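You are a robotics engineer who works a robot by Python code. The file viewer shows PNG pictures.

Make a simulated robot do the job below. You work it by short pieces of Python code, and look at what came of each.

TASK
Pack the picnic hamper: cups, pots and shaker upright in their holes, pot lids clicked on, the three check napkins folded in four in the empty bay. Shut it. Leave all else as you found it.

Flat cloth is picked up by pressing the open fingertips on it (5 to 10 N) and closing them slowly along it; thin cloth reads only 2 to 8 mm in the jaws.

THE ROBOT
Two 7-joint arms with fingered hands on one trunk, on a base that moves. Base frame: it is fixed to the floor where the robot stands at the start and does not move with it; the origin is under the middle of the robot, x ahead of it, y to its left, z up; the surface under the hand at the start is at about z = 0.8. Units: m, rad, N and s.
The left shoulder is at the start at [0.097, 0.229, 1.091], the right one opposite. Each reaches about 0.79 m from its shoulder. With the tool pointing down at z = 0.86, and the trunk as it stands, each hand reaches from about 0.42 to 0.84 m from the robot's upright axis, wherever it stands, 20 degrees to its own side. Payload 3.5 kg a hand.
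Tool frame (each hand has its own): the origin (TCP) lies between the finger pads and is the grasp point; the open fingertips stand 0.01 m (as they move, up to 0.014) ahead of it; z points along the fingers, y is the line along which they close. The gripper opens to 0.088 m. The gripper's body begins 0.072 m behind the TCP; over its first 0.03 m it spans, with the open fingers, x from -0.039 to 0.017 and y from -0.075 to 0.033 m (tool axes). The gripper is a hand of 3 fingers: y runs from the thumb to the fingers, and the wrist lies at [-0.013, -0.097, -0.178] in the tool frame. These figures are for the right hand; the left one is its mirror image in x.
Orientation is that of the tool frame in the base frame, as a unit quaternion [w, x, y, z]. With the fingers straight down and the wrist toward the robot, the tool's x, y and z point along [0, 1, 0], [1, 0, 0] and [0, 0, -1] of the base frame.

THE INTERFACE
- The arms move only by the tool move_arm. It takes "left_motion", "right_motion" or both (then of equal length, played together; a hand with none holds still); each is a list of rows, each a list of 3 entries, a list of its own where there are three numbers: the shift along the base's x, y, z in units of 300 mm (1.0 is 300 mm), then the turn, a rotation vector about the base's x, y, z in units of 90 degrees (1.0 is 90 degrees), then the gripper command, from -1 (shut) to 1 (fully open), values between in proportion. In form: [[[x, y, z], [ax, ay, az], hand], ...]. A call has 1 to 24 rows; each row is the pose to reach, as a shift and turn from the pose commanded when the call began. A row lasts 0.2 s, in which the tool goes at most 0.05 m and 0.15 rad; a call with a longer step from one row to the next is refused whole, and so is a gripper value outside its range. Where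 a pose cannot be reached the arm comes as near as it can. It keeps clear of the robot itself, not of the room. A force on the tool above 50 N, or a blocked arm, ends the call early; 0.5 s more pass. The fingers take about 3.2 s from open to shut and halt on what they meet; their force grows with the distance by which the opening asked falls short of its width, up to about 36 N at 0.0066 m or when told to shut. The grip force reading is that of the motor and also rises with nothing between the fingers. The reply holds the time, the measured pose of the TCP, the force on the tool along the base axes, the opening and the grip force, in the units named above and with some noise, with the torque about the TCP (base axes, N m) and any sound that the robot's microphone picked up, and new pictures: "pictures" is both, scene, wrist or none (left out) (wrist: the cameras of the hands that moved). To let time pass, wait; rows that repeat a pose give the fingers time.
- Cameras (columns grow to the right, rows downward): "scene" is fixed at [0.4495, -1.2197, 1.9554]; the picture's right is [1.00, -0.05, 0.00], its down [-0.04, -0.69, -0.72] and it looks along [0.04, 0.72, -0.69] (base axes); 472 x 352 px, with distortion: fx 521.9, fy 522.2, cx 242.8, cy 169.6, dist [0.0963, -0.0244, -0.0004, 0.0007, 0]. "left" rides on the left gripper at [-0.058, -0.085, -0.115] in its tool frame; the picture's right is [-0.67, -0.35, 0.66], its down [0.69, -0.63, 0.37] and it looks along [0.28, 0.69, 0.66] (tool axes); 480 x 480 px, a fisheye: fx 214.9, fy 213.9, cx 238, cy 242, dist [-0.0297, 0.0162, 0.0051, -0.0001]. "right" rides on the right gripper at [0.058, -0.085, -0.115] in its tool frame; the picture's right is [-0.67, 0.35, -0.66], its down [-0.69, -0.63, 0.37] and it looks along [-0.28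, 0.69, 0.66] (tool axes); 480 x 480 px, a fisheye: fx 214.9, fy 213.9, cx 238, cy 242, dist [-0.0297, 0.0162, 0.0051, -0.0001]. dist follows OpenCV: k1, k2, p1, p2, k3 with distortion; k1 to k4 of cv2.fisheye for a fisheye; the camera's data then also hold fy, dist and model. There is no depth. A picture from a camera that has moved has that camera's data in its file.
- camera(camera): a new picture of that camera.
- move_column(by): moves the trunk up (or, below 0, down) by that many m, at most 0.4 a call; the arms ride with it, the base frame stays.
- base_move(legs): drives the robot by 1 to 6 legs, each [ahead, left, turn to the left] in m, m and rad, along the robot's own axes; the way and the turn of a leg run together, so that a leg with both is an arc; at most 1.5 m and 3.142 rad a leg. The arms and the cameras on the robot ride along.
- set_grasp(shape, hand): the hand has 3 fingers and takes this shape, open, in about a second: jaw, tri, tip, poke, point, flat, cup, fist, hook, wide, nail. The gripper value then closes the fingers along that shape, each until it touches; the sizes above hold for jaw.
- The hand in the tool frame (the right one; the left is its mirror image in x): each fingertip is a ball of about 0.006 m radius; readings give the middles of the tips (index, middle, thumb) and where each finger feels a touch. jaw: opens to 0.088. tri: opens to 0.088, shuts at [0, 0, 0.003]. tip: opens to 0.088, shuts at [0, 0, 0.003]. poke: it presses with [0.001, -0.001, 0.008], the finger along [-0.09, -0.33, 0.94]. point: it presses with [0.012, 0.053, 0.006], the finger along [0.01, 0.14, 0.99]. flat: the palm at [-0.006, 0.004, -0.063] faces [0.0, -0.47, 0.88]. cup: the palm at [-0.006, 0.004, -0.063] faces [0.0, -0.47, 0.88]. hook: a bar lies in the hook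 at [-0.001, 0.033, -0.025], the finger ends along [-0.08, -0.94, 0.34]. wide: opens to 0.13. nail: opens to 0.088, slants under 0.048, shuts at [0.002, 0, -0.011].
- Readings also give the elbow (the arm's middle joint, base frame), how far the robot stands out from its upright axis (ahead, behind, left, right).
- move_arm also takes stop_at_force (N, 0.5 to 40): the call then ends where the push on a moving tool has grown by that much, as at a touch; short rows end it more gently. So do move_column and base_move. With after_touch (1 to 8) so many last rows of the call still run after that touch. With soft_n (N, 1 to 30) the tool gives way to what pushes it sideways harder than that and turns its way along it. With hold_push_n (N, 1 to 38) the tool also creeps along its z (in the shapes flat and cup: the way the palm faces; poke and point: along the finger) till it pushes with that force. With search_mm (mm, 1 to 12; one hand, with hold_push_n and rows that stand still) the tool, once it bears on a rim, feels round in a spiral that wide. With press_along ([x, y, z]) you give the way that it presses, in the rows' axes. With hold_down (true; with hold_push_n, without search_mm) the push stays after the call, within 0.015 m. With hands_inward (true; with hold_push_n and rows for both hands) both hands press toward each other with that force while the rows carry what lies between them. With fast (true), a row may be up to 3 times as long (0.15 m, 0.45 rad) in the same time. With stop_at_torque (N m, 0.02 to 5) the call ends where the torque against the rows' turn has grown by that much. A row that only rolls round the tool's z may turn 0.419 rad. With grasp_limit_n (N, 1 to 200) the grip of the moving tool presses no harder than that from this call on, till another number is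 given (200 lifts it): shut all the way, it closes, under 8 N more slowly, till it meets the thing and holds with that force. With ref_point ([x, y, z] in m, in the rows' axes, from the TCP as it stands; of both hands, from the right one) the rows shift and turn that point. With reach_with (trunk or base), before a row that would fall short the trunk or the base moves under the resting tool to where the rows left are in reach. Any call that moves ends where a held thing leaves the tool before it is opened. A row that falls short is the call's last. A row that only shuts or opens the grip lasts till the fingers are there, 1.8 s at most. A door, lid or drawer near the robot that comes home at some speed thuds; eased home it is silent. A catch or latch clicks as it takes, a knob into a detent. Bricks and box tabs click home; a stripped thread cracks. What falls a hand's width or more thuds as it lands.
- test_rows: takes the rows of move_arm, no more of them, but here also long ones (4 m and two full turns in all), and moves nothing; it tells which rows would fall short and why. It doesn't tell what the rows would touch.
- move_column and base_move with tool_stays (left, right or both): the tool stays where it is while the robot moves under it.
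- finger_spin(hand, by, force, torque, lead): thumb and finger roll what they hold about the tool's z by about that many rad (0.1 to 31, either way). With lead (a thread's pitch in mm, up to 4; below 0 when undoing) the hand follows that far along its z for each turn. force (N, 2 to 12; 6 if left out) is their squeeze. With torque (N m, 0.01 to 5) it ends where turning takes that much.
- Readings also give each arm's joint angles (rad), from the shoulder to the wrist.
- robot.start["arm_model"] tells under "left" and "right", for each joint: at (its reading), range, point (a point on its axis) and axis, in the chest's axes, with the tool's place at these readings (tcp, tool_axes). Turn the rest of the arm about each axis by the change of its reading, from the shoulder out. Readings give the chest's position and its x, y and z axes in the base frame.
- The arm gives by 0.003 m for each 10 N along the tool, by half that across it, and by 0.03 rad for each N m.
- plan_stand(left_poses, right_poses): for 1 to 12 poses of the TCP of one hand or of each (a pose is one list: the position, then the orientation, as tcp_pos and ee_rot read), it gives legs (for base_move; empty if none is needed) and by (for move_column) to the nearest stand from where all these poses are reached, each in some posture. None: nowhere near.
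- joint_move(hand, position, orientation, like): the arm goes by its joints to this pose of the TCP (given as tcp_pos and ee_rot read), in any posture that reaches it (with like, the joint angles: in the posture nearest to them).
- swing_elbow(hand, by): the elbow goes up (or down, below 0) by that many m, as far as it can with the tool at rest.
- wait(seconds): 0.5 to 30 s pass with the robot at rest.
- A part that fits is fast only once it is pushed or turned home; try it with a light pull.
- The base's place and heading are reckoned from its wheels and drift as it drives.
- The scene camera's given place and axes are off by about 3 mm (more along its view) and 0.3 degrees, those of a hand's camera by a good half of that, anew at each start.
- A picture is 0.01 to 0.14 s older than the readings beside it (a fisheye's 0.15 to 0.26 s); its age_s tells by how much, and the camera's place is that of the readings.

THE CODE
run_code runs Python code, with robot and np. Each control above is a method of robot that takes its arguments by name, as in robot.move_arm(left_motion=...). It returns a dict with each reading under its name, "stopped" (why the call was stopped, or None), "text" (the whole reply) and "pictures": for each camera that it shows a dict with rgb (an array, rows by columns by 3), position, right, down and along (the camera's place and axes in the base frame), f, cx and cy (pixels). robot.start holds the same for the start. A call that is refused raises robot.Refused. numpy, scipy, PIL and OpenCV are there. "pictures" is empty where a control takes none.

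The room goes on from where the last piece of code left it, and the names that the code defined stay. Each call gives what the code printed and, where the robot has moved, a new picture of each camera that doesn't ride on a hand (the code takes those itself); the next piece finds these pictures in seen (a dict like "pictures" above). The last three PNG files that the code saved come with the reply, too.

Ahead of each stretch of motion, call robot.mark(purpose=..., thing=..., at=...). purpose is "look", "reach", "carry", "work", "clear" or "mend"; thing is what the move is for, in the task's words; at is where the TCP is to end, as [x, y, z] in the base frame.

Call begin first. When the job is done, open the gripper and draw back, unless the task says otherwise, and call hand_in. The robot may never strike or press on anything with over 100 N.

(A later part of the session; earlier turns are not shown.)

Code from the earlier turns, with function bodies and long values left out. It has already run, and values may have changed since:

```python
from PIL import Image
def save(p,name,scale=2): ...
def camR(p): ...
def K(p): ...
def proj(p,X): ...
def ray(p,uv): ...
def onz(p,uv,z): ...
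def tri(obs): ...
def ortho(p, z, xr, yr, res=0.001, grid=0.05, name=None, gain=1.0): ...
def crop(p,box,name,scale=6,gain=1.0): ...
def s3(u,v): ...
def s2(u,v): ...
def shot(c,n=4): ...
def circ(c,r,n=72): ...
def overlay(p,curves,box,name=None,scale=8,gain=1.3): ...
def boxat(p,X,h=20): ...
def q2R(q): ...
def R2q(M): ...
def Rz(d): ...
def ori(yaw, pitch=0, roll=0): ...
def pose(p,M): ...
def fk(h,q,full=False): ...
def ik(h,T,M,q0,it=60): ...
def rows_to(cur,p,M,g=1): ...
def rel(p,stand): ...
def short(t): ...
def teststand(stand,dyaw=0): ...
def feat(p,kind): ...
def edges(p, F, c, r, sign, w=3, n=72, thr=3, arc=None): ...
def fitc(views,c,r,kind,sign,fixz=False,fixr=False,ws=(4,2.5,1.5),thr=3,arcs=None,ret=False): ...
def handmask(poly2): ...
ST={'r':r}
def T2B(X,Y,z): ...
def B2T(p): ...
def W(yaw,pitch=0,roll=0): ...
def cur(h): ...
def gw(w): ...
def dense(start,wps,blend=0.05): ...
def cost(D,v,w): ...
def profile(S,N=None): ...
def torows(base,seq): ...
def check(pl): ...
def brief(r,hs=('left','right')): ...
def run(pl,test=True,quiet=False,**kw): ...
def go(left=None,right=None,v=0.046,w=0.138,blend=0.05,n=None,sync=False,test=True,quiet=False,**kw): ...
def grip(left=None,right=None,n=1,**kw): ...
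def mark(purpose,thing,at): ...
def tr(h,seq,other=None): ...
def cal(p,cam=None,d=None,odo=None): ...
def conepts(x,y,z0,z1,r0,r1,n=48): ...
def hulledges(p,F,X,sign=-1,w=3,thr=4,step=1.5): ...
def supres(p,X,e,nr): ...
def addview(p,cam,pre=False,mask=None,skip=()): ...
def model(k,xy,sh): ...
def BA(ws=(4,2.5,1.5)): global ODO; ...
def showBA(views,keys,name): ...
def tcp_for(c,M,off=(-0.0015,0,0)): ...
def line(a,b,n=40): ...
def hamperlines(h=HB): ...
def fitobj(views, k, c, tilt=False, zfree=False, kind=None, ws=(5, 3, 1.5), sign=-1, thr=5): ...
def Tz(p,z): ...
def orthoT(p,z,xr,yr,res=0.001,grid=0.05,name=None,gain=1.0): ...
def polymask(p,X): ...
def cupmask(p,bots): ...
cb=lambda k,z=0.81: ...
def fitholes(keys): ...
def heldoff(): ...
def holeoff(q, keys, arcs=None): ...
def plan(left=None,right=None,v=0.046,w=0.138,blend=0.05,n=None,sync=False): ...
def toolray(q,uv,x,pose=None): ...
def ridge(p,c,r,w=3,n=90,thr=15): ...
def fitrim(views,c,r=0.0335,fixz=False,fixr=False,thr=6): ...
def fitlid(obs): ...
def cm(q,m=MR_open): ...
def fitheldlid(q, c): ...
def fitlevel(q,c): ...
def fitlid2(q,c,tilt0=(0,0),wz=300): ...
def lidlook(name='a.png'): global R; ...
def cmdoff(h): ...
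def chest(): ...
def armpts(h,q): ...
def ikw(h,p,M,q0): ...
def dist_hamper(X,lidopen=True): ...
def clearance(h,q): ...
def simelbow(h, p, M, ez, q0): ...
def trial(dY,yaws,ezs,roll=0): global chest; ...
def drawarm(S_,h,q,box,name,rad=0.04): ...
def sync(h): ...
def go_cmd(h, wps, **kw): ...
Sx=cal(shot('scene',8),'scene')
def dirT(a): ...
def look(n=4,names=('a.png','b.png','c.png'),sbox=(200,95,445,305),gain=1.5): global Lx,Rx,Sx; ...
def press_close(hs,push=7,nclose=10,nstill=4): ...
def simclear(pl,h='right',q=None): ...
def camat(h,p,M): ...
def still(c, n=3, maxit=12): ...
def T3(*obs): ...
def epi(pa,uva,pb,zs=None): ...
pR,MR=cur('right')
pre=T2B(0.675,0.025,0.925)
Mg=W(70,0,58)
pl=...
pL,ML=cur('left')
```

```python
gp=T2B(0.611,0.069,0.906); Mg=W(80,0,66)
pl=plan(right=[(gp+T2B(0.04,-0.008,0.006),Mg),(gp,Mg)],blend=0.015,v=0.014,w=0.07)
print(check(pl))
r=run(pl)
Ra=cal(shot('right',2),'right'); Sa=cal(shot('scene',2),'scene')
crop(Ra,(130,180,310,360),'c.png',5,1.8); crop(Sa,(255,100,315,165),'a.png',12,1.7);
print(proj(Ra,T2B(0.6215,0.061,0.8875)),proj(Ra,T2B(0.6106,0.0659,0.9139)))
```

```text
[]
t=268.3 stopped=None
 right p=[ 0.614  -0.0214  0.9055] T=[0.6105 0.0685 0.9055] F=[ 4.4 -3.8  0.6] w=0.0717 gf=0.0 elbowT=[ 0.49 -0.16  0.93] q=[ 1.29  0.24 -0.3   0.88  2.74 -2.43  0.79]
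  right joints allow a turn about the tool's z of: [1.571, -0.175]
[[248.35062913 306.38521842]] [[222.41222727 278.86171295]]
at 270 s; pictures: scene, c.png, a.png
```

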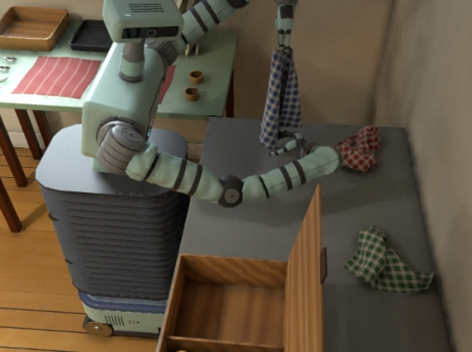

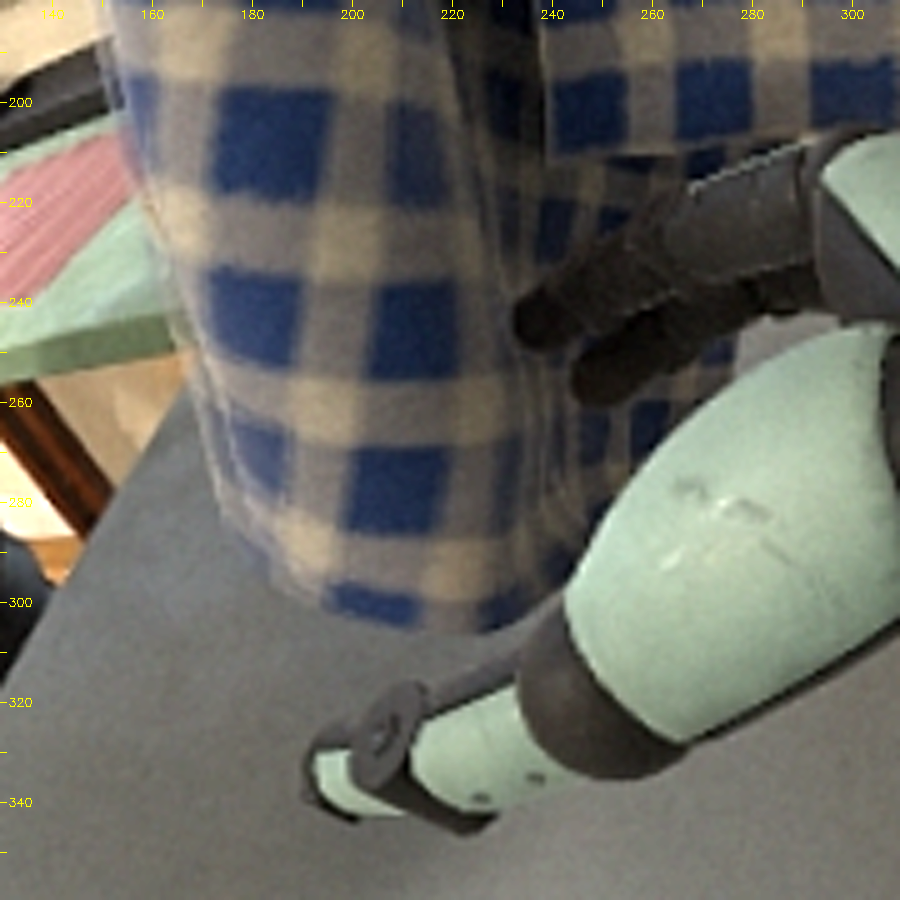

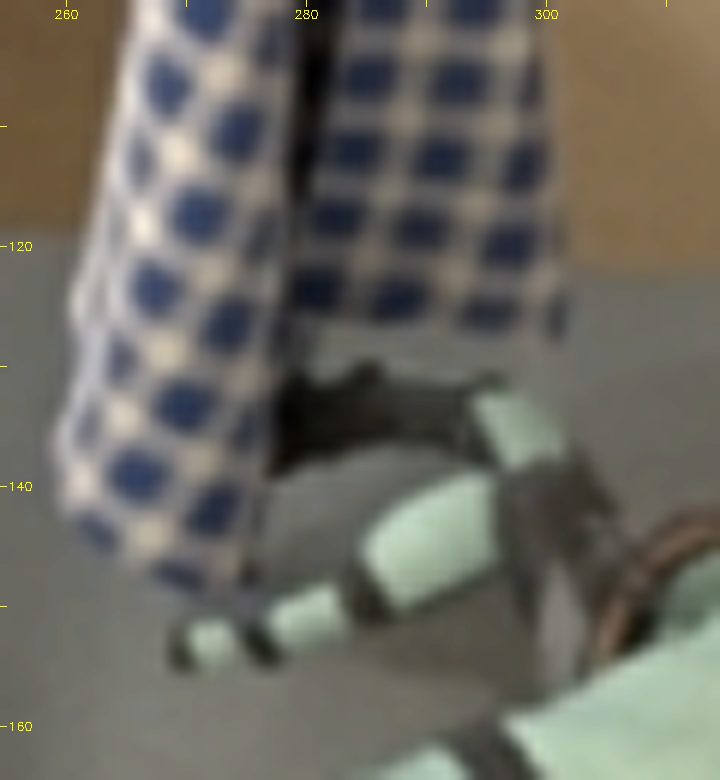

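```python
pL,ML=cur('left'); pR,MR=cur('right')
pl=plan(left=[(pL+[0,0,0.001],ML),(pL+[0,0,0.035],ML),(T2B(0.77,0.0,1.225),W(-78))],right=[(pR+T2B(0.05,-0.04,0.02),W(72,0,55)),(T2B(0.66,-0.14,0.98),W(45,0,25),gw(0.05)),(T2B(0.60,-0.21,0.98),W(35,0,10),gw(0.034))],blend=0.04,v=0.03,w=0.13,sync=True)
print(len(pl['left']),check(pl),simclear(pl))
mark('mend','blue napkin',T2B(0.50,0.19,0.86))
r=run(pl)
r=go(left=[(T2B(0.755,0.012,1.17),W(-78)),(T2B(0.62,0.105,0.98),W(-72)),(T2B(0.505,0.19,0.865),W(-65))],blend=0.05,v=0.028)
print(still('scene'))
look(3)
```

```text
17 ['left hand would fall short: row 14, 15, 16, 17 (row 14: the arm is stretched; short by 0.029 m and 0.0 rad; no clear posture reaches the last pose from here; it does with the base 0.2 m ahead and 0.0 to the left; with reach_with the robot looks for a place from which the rows are in reach)'] ((-0.033, 'upper'), array([ 0.82,  0.96,  0.2 ,  2.  ,  2.23, -2.26,  0.99]))
Traceback (most recent call last):
  File "code77", line 6, in <module>
    r=run(pl)
  File "code11", line 63, in run
    if bad: raise RuntimeError(bad)
            ^^^^^^^^^^^^^^^^^^^^^^^
RuntimeError: ['left hand would fall short: row 14, 15, 16, 17 (row 14: the arm is stretched; short by 0.029 m and 0.0 rad; no clear posture reaches the last pose from here; it does with the base 0.2 m ahead and 0.0 to the left; with reach_with the robot looks for a place from which the rows are in reach)']
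at 270 s; pictures: scene
```

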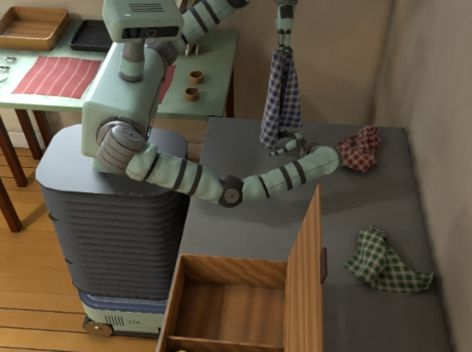

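```python
pl=plan(left=[(pL+[0,0,0.001],ML),(pL+[0,0,0.035],W(-75,5)),(T2B(0.74,0.005,1.22),W(-70,20))],right=[(pR+T2B(0.05,-0.04,0.03),W(72,0,55)),(T2B(0.68,-0.11,1.01),W(50,0,25),gw(0.05)),(T2B(0.66,-0.17,1.02),W(45,0,10),gw(0.034))],blend=0.04,v=0.03,w=0.13,sync=True)
print(len(pl['left']),check(pl),simclear(pl))
r=run(pl,stop_at_force=None) if False else None
```

```text
15 [] ((0.01, 'upper'), array([ 1.15,  0.86,  0.01,  1.69,  2.27, -2.34,  0.87]))
at 270 s; pictures: scene
```

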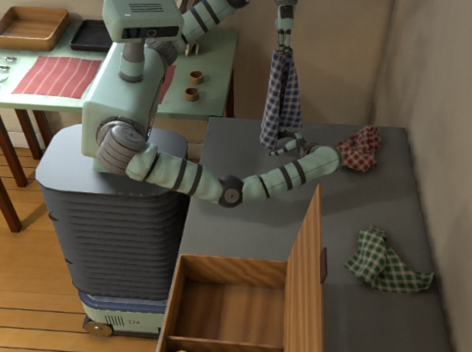

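```python
mark('mend','blue napkin',T2B(0.50,0.19,0.90))
r=run(pl)
print(clearance('right',r['right_joint angles'])['upper'])
r=go(left=[(T2B(0.72,0.02,1.18),W(-70,18)),(T2B(0.60,0.11,1.02),W(-68,8)),(T2B(0.495,0.19,0.90),W(-65))],blend=0.05,v=0.026)
print(still('scene'))
look(3)
```

```text
t=273.9 stopped=None
 left p=[ 0.733  -0.1033  1.2201] T=[0.7402 0.0049 1.2201] F=[0.7 1.3 0.3] w=0.0018 gf=36.1 elbowT=[0.49 0.29 1.21] q=[ 2.16  0.55 -0.92  0.74  2.38 -1.47 -0.02]
 right p=[ 0.6279 -0.2645  1.0198] T=[ 0.6598 -0.1699  1.0198] F=[ 0.1 -1.6 -0.5] w=0.0347 gf=0.2 elbowT=[ 0.45 -0.35  0.98] q=[ 1.15  0.86  0.    1.7   2.28 -2.35  0.9 ]
  left joints allow a turn about the tool's z of: [0.175, -1.745]
  right joints allow a turn about the tool's z of: [2.443, -0.873]
(0.012, 0.16)
t=279.4 stopped=None
 left p=[0.5174 0.1157 0.8993] T=[0.4949 0.19   0.8993] F=[ 0.6 -0.5  0.5] w=0.0018 gf=35.7 elbowT=[0.37 0.56 1.11] q=[ 1.49  1.48 -1.16  2.49  1.73 -0.96  0.55]
  left joints allow a turn about the tool's z of: [1.571, 0.0]
1.3032196283584279
at 280 s; pictures: scene, a.png, b.png, c.png
```

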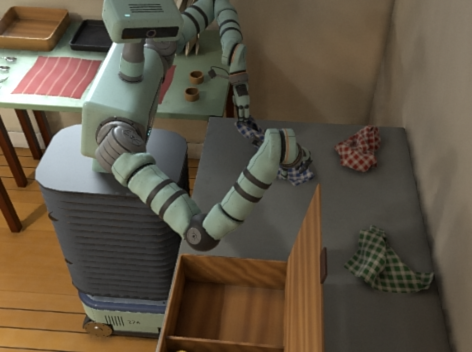

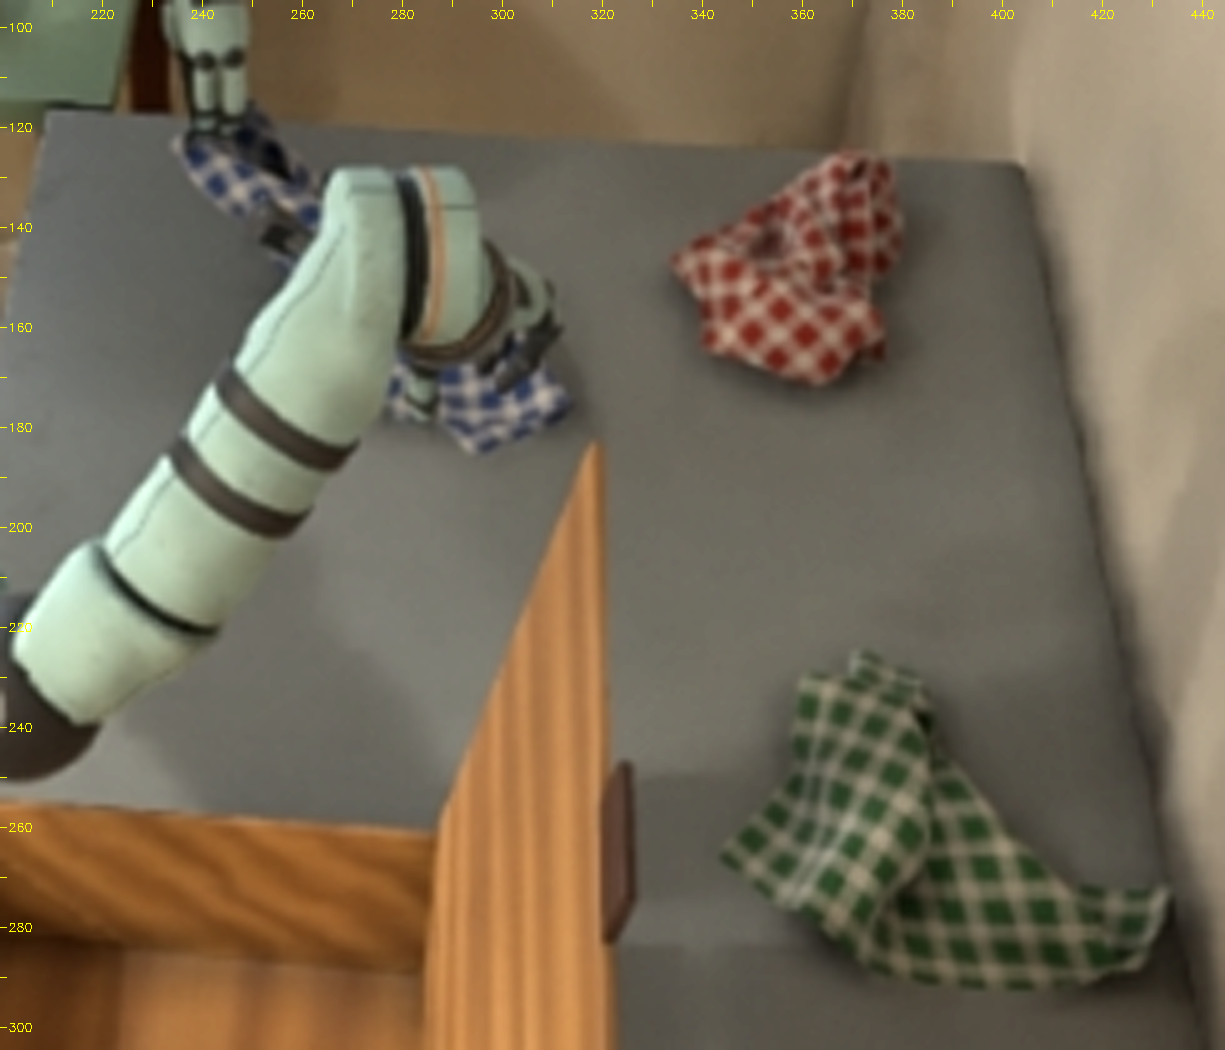

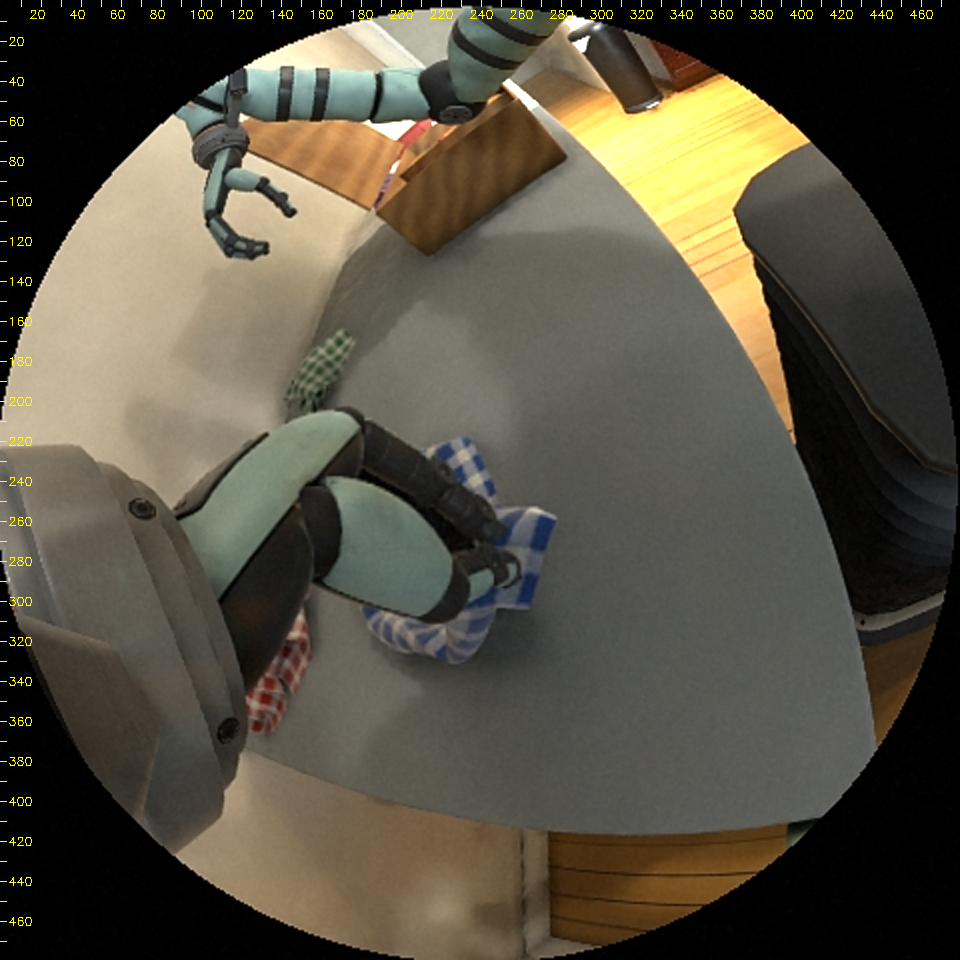

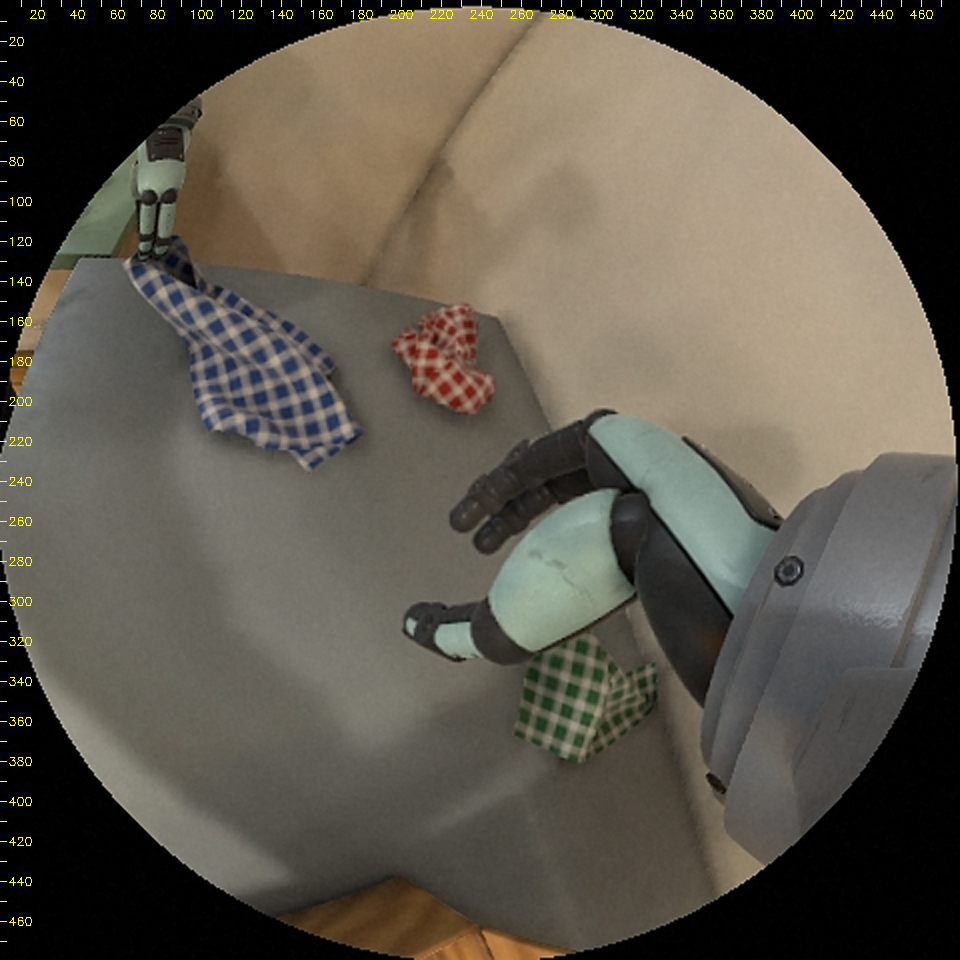

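```python
r=robot.swing_elbow(hand='right',by=0.15); ST['r']=r; brief(r,['right'])
look(4)
crop(Sx,(225,110,325,195),'a.png',11,1.6); crop(Rx,(55,110,195,245),'c.png',8,1.7)
orthoT(Rx,0.81,(0.45,0.85),(-0.1,0.3),0.0005,0.02,'b.png',1.7);
```

```text
t=281.0 stopped=None
 right p=[ 0.6283 -0.2639  1.0201] T=[ 0.6601 -0.1693  1.0201] F=[ 0.2 -0.3 -0.8] w=0.0347 gf=0.0 elbowT=[ 0.39 -0.42  1.12] q=[ 1.55  1.44 -0.94  1.71  2.38 -1.4   0.34]
at 282 s; pictures: scene, a.png, c.png, b.png
```

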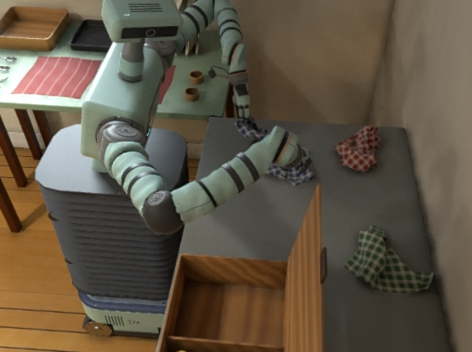

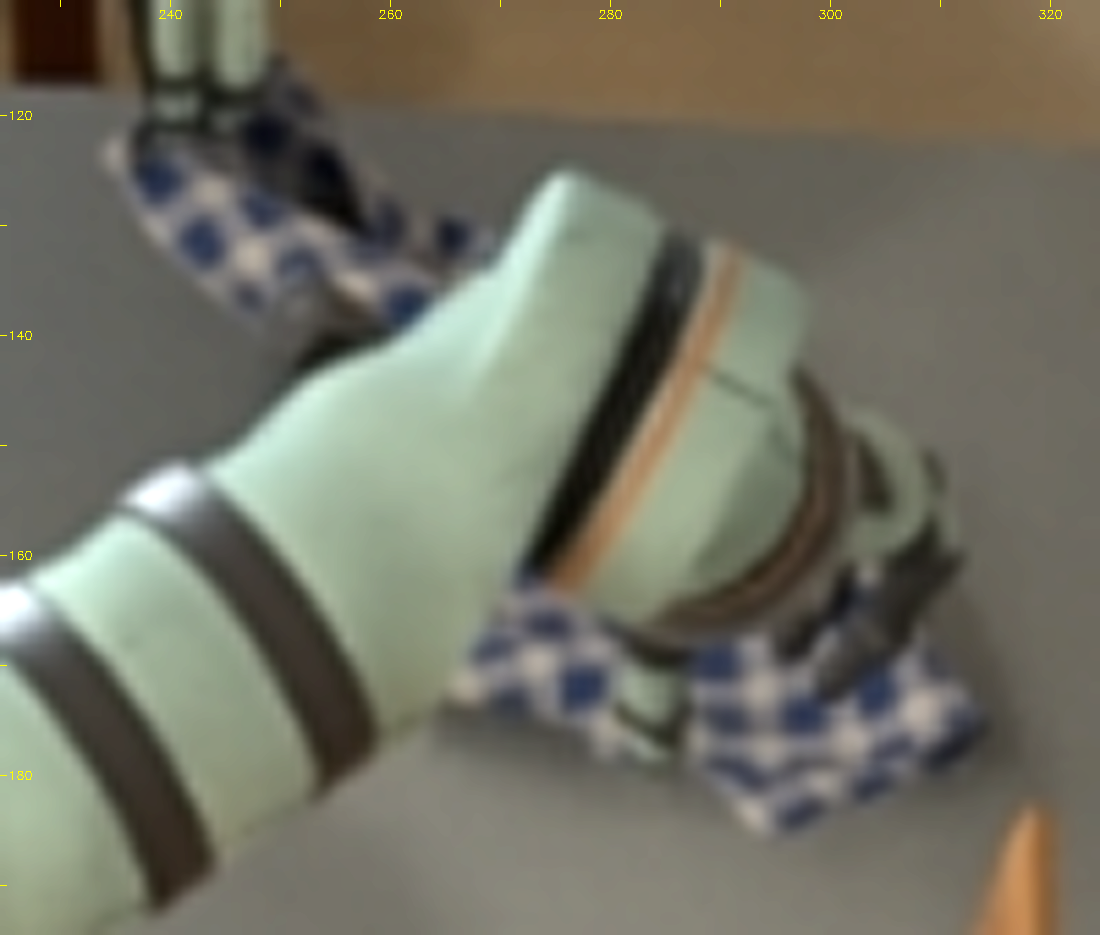

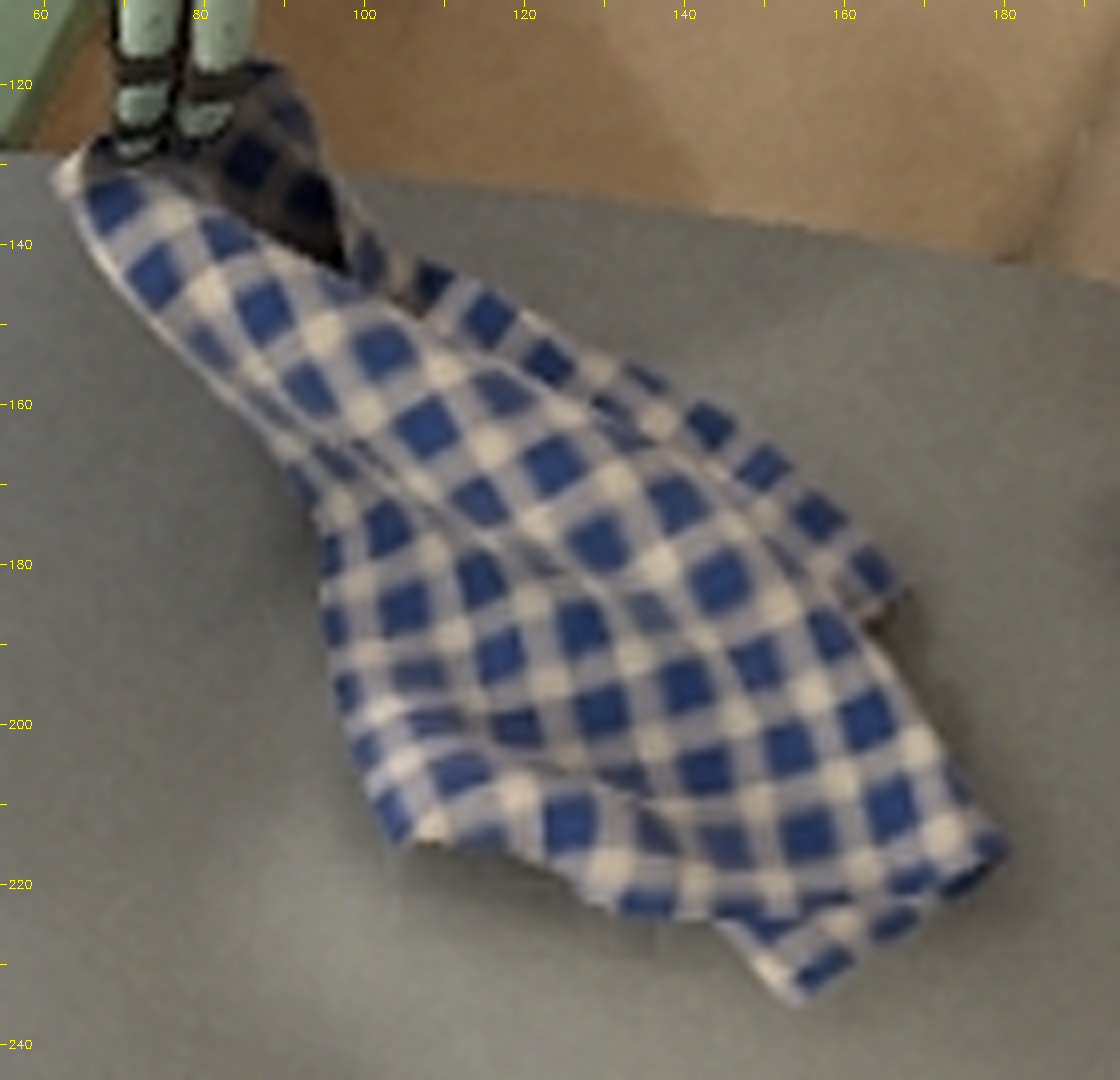

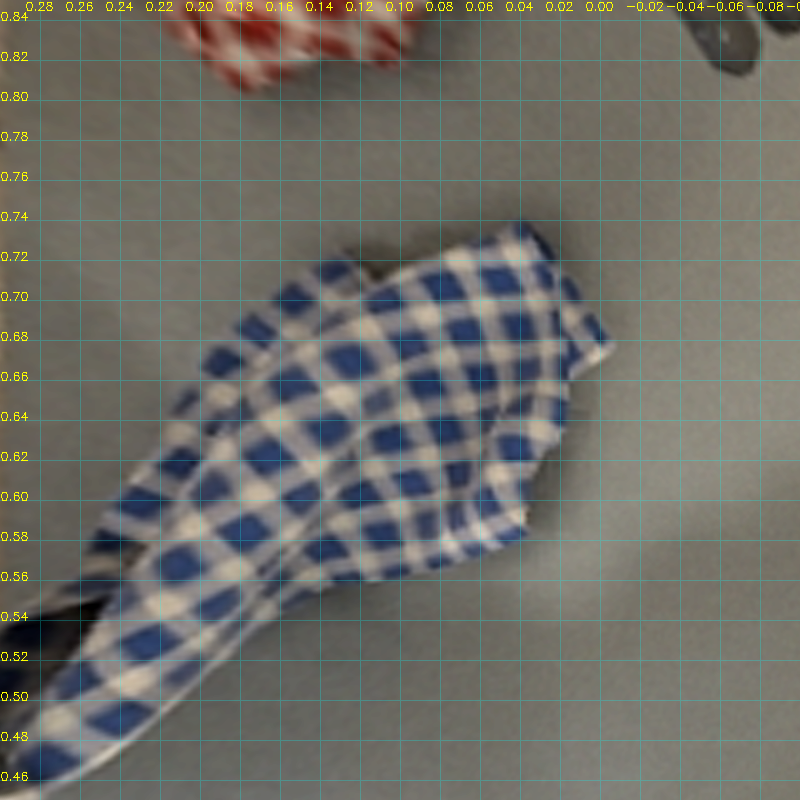

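```python
c1,e=T3((Sx,(265,173)),(Rx,(104,215.3))); print(c1,e,np.linalg.norm(T2B(*c1)-cur('left')[0]),proj(Lx,T2B(*c1)))
for a,b in [((269,168.5),(104.5,205.5)),((270,173),(113,206)),((277.5,172),(125.5,212)),((274.5,166),(106,194)),((294.3,185.5),(154.3,235))]: print(T3((Sx,a),(Rx,b)))
overlay(Lx,[T2B(*c1)[None]],(190,195,280,285),'b.png',9,1.7);
```

```text
[0.5841 0.0378 0.8074] [0.0009, 0.0009] 0.19921441714723284 [[232.7743914  220.04610962]]
(array([0.5901, 0.0754, 0.7901]), [0.0062, 0.0062])
(array([0.6025, 0.1055, 0.7449]), [0.0034, 0.0034])
(array([0.6246, 0.0419, 0.8118]), [0.0007, 0.0007])
(array([0.601 , 0.2061, 0.6757]), [0.0118, 0.0118])
(array([ 0.6788, -0.0039,  0.8031]), [0.0013, 0.0013])
at 282 s; pictures: b.png
```

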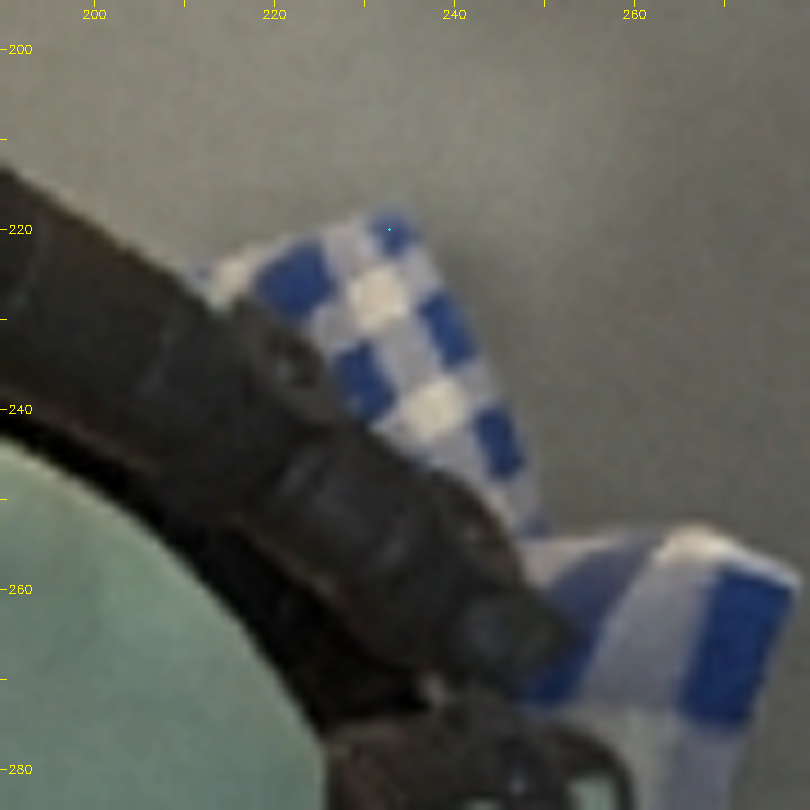

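```python
c1,e=T3((Sx,(265,173)),(Rx,(104,215.3)),(Lx,(234,217.5))); print(c1,e)
pg=Tz(T2B(*c1)+dirT(50)*0.029,0.817); Mg=W(50)
pl=plan(right=[(Tz(pg,0.89),Mg),(pg,Mg)],blend=0.05,v=0.035)
print(check(pl),simclear(pl))
assert simclear(pl)[0][0]>0.01
mark('reach','blue napkin',Tz(pg,0.81))
r=run(pl)
Ra=cal(shot('right',1),'right')
mark('work','blue napkin',Tz(pg,0.81))
r=press_close(['right'],nclose=8,nstill=3)
print(r['right_fingertips'],cmdoff('right').round(4))
look(2)
Image.fromarray(np.hstack([crop(q,(130,180,310,360),None,4,1.6) for q in (Ra,Rx)])).save('c.png')
```

```text
[0.5831 0.0357 0.8088] [0.0021, 0.0007, 0.0025]
[] ((0.068, 'upper'), array([ 1.45,  0.85, -1.26,  2.  ,  1.28, -1.16,  1.04]))
t=285.5 stopped=None
 right p=[ 0.6041 -0.0312  0.817 ] T=[0.6022 0.0574 0.817 ] F=[-0.3  0.   0.7] w=0.0347 gf=0.1 elbowT=[ 0.49 -0.31  1.02] q=[ 1.46  0.85 -1.26  2.01  1.27 -1.16  1.05]
  right joints allow a turn about the tool's z of: [1.396, -2.269]
t=291.0 stopped=None
 right p=[ 0.6042 -0.0309  0.81  ] T=[0.6022 0.0577 0.81  ] F=[1.3 0.4 7.7] w=0.0059 gf=35.9 elbowT=[ 0.49 -0.31  1.01] q=[ 1.44  0.85 -1.27  2.01  1.25 -1.15  1.05]
  left_mean force: [0.68, 0.3, 0.62]
  right_mean force: [0.44, 0.44, 5.44]
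  right joints allow a turn about the tool's z of: [1.396, -2.443]
[[0.0057, 0.0089, 0.0042], [-0.0068, 0.0088, 0.002], [0.0023, -0.0029, 0.0]] [-0.0003 -0.0013 -0.0036]
at 292 s; pictures: scene, a.png, b.png, c.png
```

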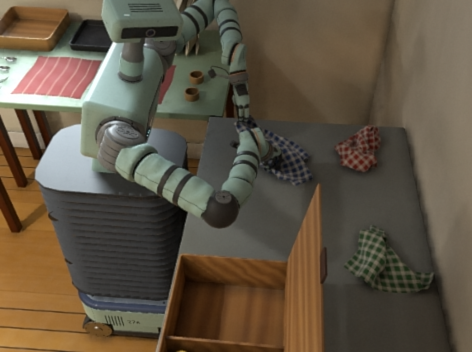

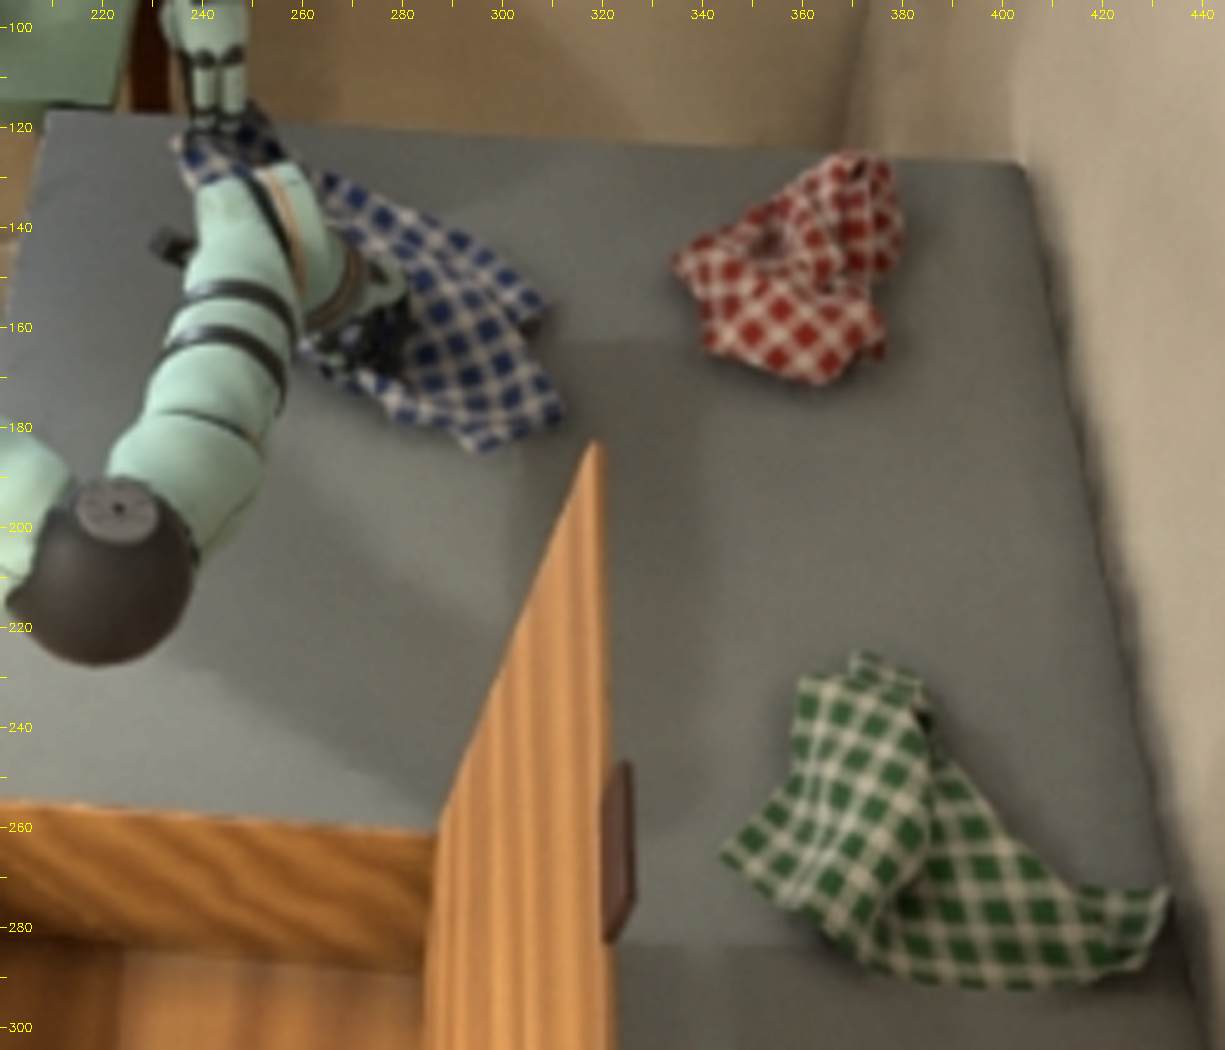

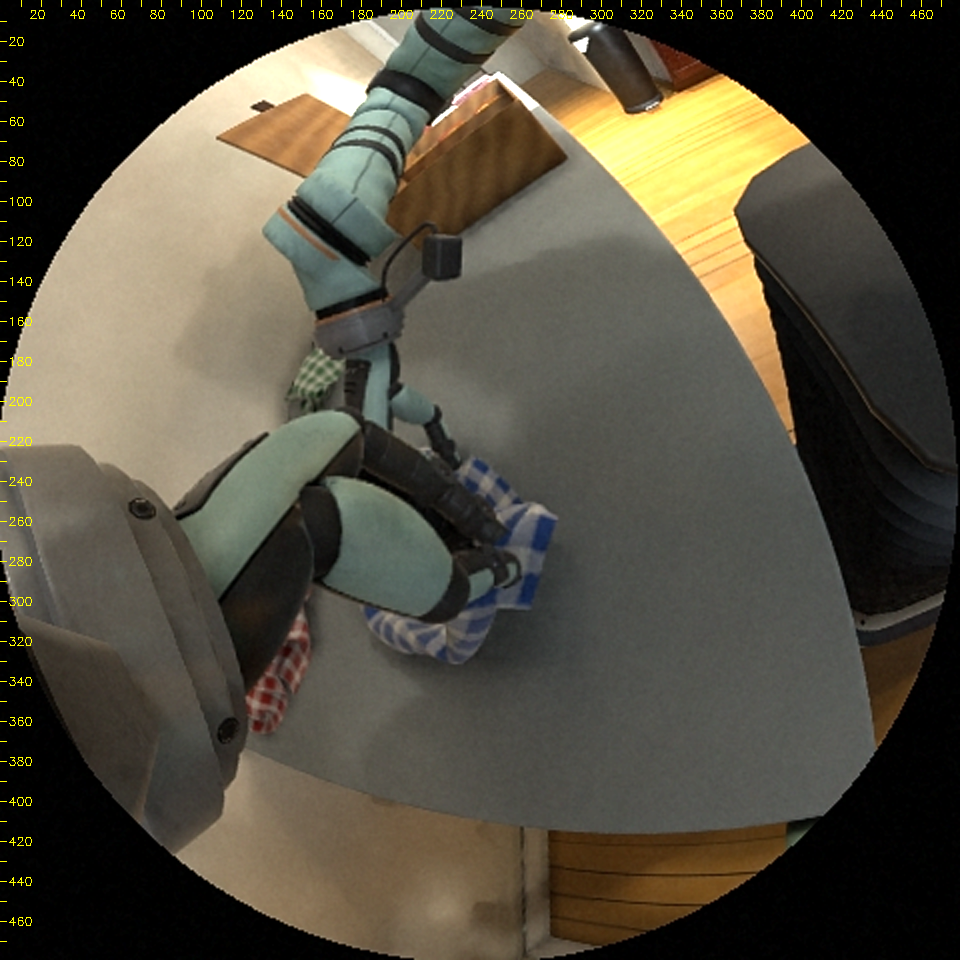

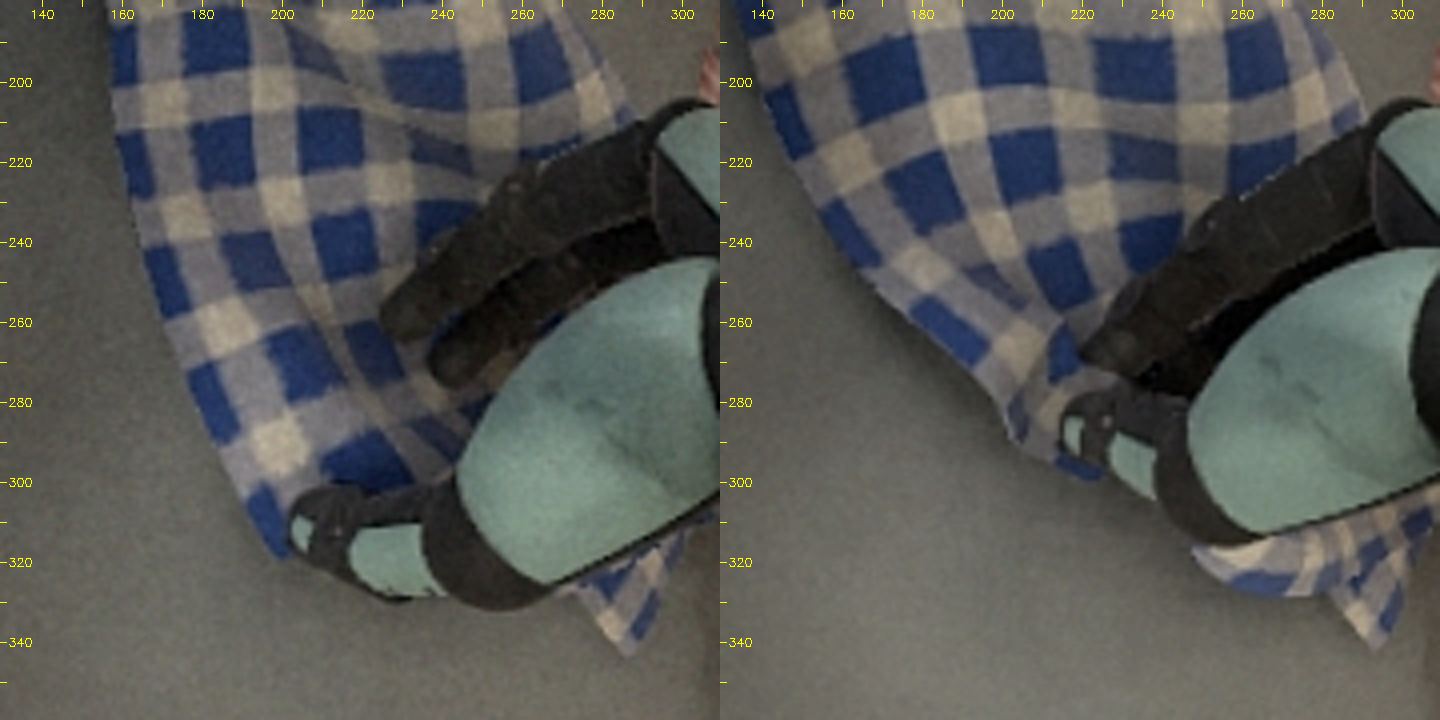

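```python
def synccmd(*hs):
    ST['r']=dict(ST['r'])
    for h in hs:
        o=cmdoff(h); ST['r'][h+'_tcp_pos']=list(np.array(ST['r'][h+'_tcp_pos'])+o)
synccmd('right')
pL,ML=cur('left'); pR,MR=cur('right')
pl=plan(left=[(pL+[0,0,0.03],ML),(T2B(0.60,0.18,1.06),W(-50)),(T2B(0.76,0.16,1.115),W(-45))],right=[(pR+[0,0,0.05],MR),(T2B(0.62,-0.025,1.05),W(45)),(T2B(0.76,-0.06,1.115),W(45))],blend=0.08,v=0.025,sync=True)
print(len(pl['left']),check(pl),simclear(pl),[round(np.linalg.norm(a[0]-b[0]),3) for a,b in zip(pl['left'],pl['right'])])
mark('carry','blue napkin',T2B(0.76,0.05,1.115))
r=run(pl)
print(still('scene'))
look(2,sbox=(200,30,445,260))
```

```text
19 [] ((0.067, 'upper'), array([ 1.97,  0.94, -1.06,  1.14,  2.23, -1.62,  0.41])) [np.float64(0.194), np.float64(0.191), np.float64(0.187), np.float64(0.185), np.float64(0.184), np.float64(0.184), np.float64(0.186), np.float64(0.188), np.float64(0.192), np.float64(0.196), np.float64(0.202), np.float64(0.206), np.float64(0.209), np.float64(0.211), np.float64(0.213), np.float64(0.215), np.float64(0.217), np.float64(0.219), np.float64(0.22)]
t=296.3 stopped=None
 left p=[0.7754 0.0468 1.1151] T=[0.7602 0.1596 1.1151] F=[-0.7 -0.2  2.1] w=0.0018 gf=36.2 elbowT=[0.48 0.4  1.18] q=[ 2.03  0.89 -1.15  1.14  2.23 -1.56  0.43]
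 right p=[ 0.7427 -0.1692  1.1151] T=[ 0.7594 -0.0589  1.1151] F=[0.4 1.8 0.5] w=0.0024 gf=35.8 elbowT=[ 0.48 -0.29  1.17] q=[ 1.96  0.94 -1.04  1.17  2.22 -1.63  0.44]
  left joints allow a turn about the tool's z of: [0.698, -1.92]
  right joints allow a turn about the tool's z of: [2.094, -0.698]
8.970505069216223
at 298 s; pictures: scene, a.png, b.png, c.png
```

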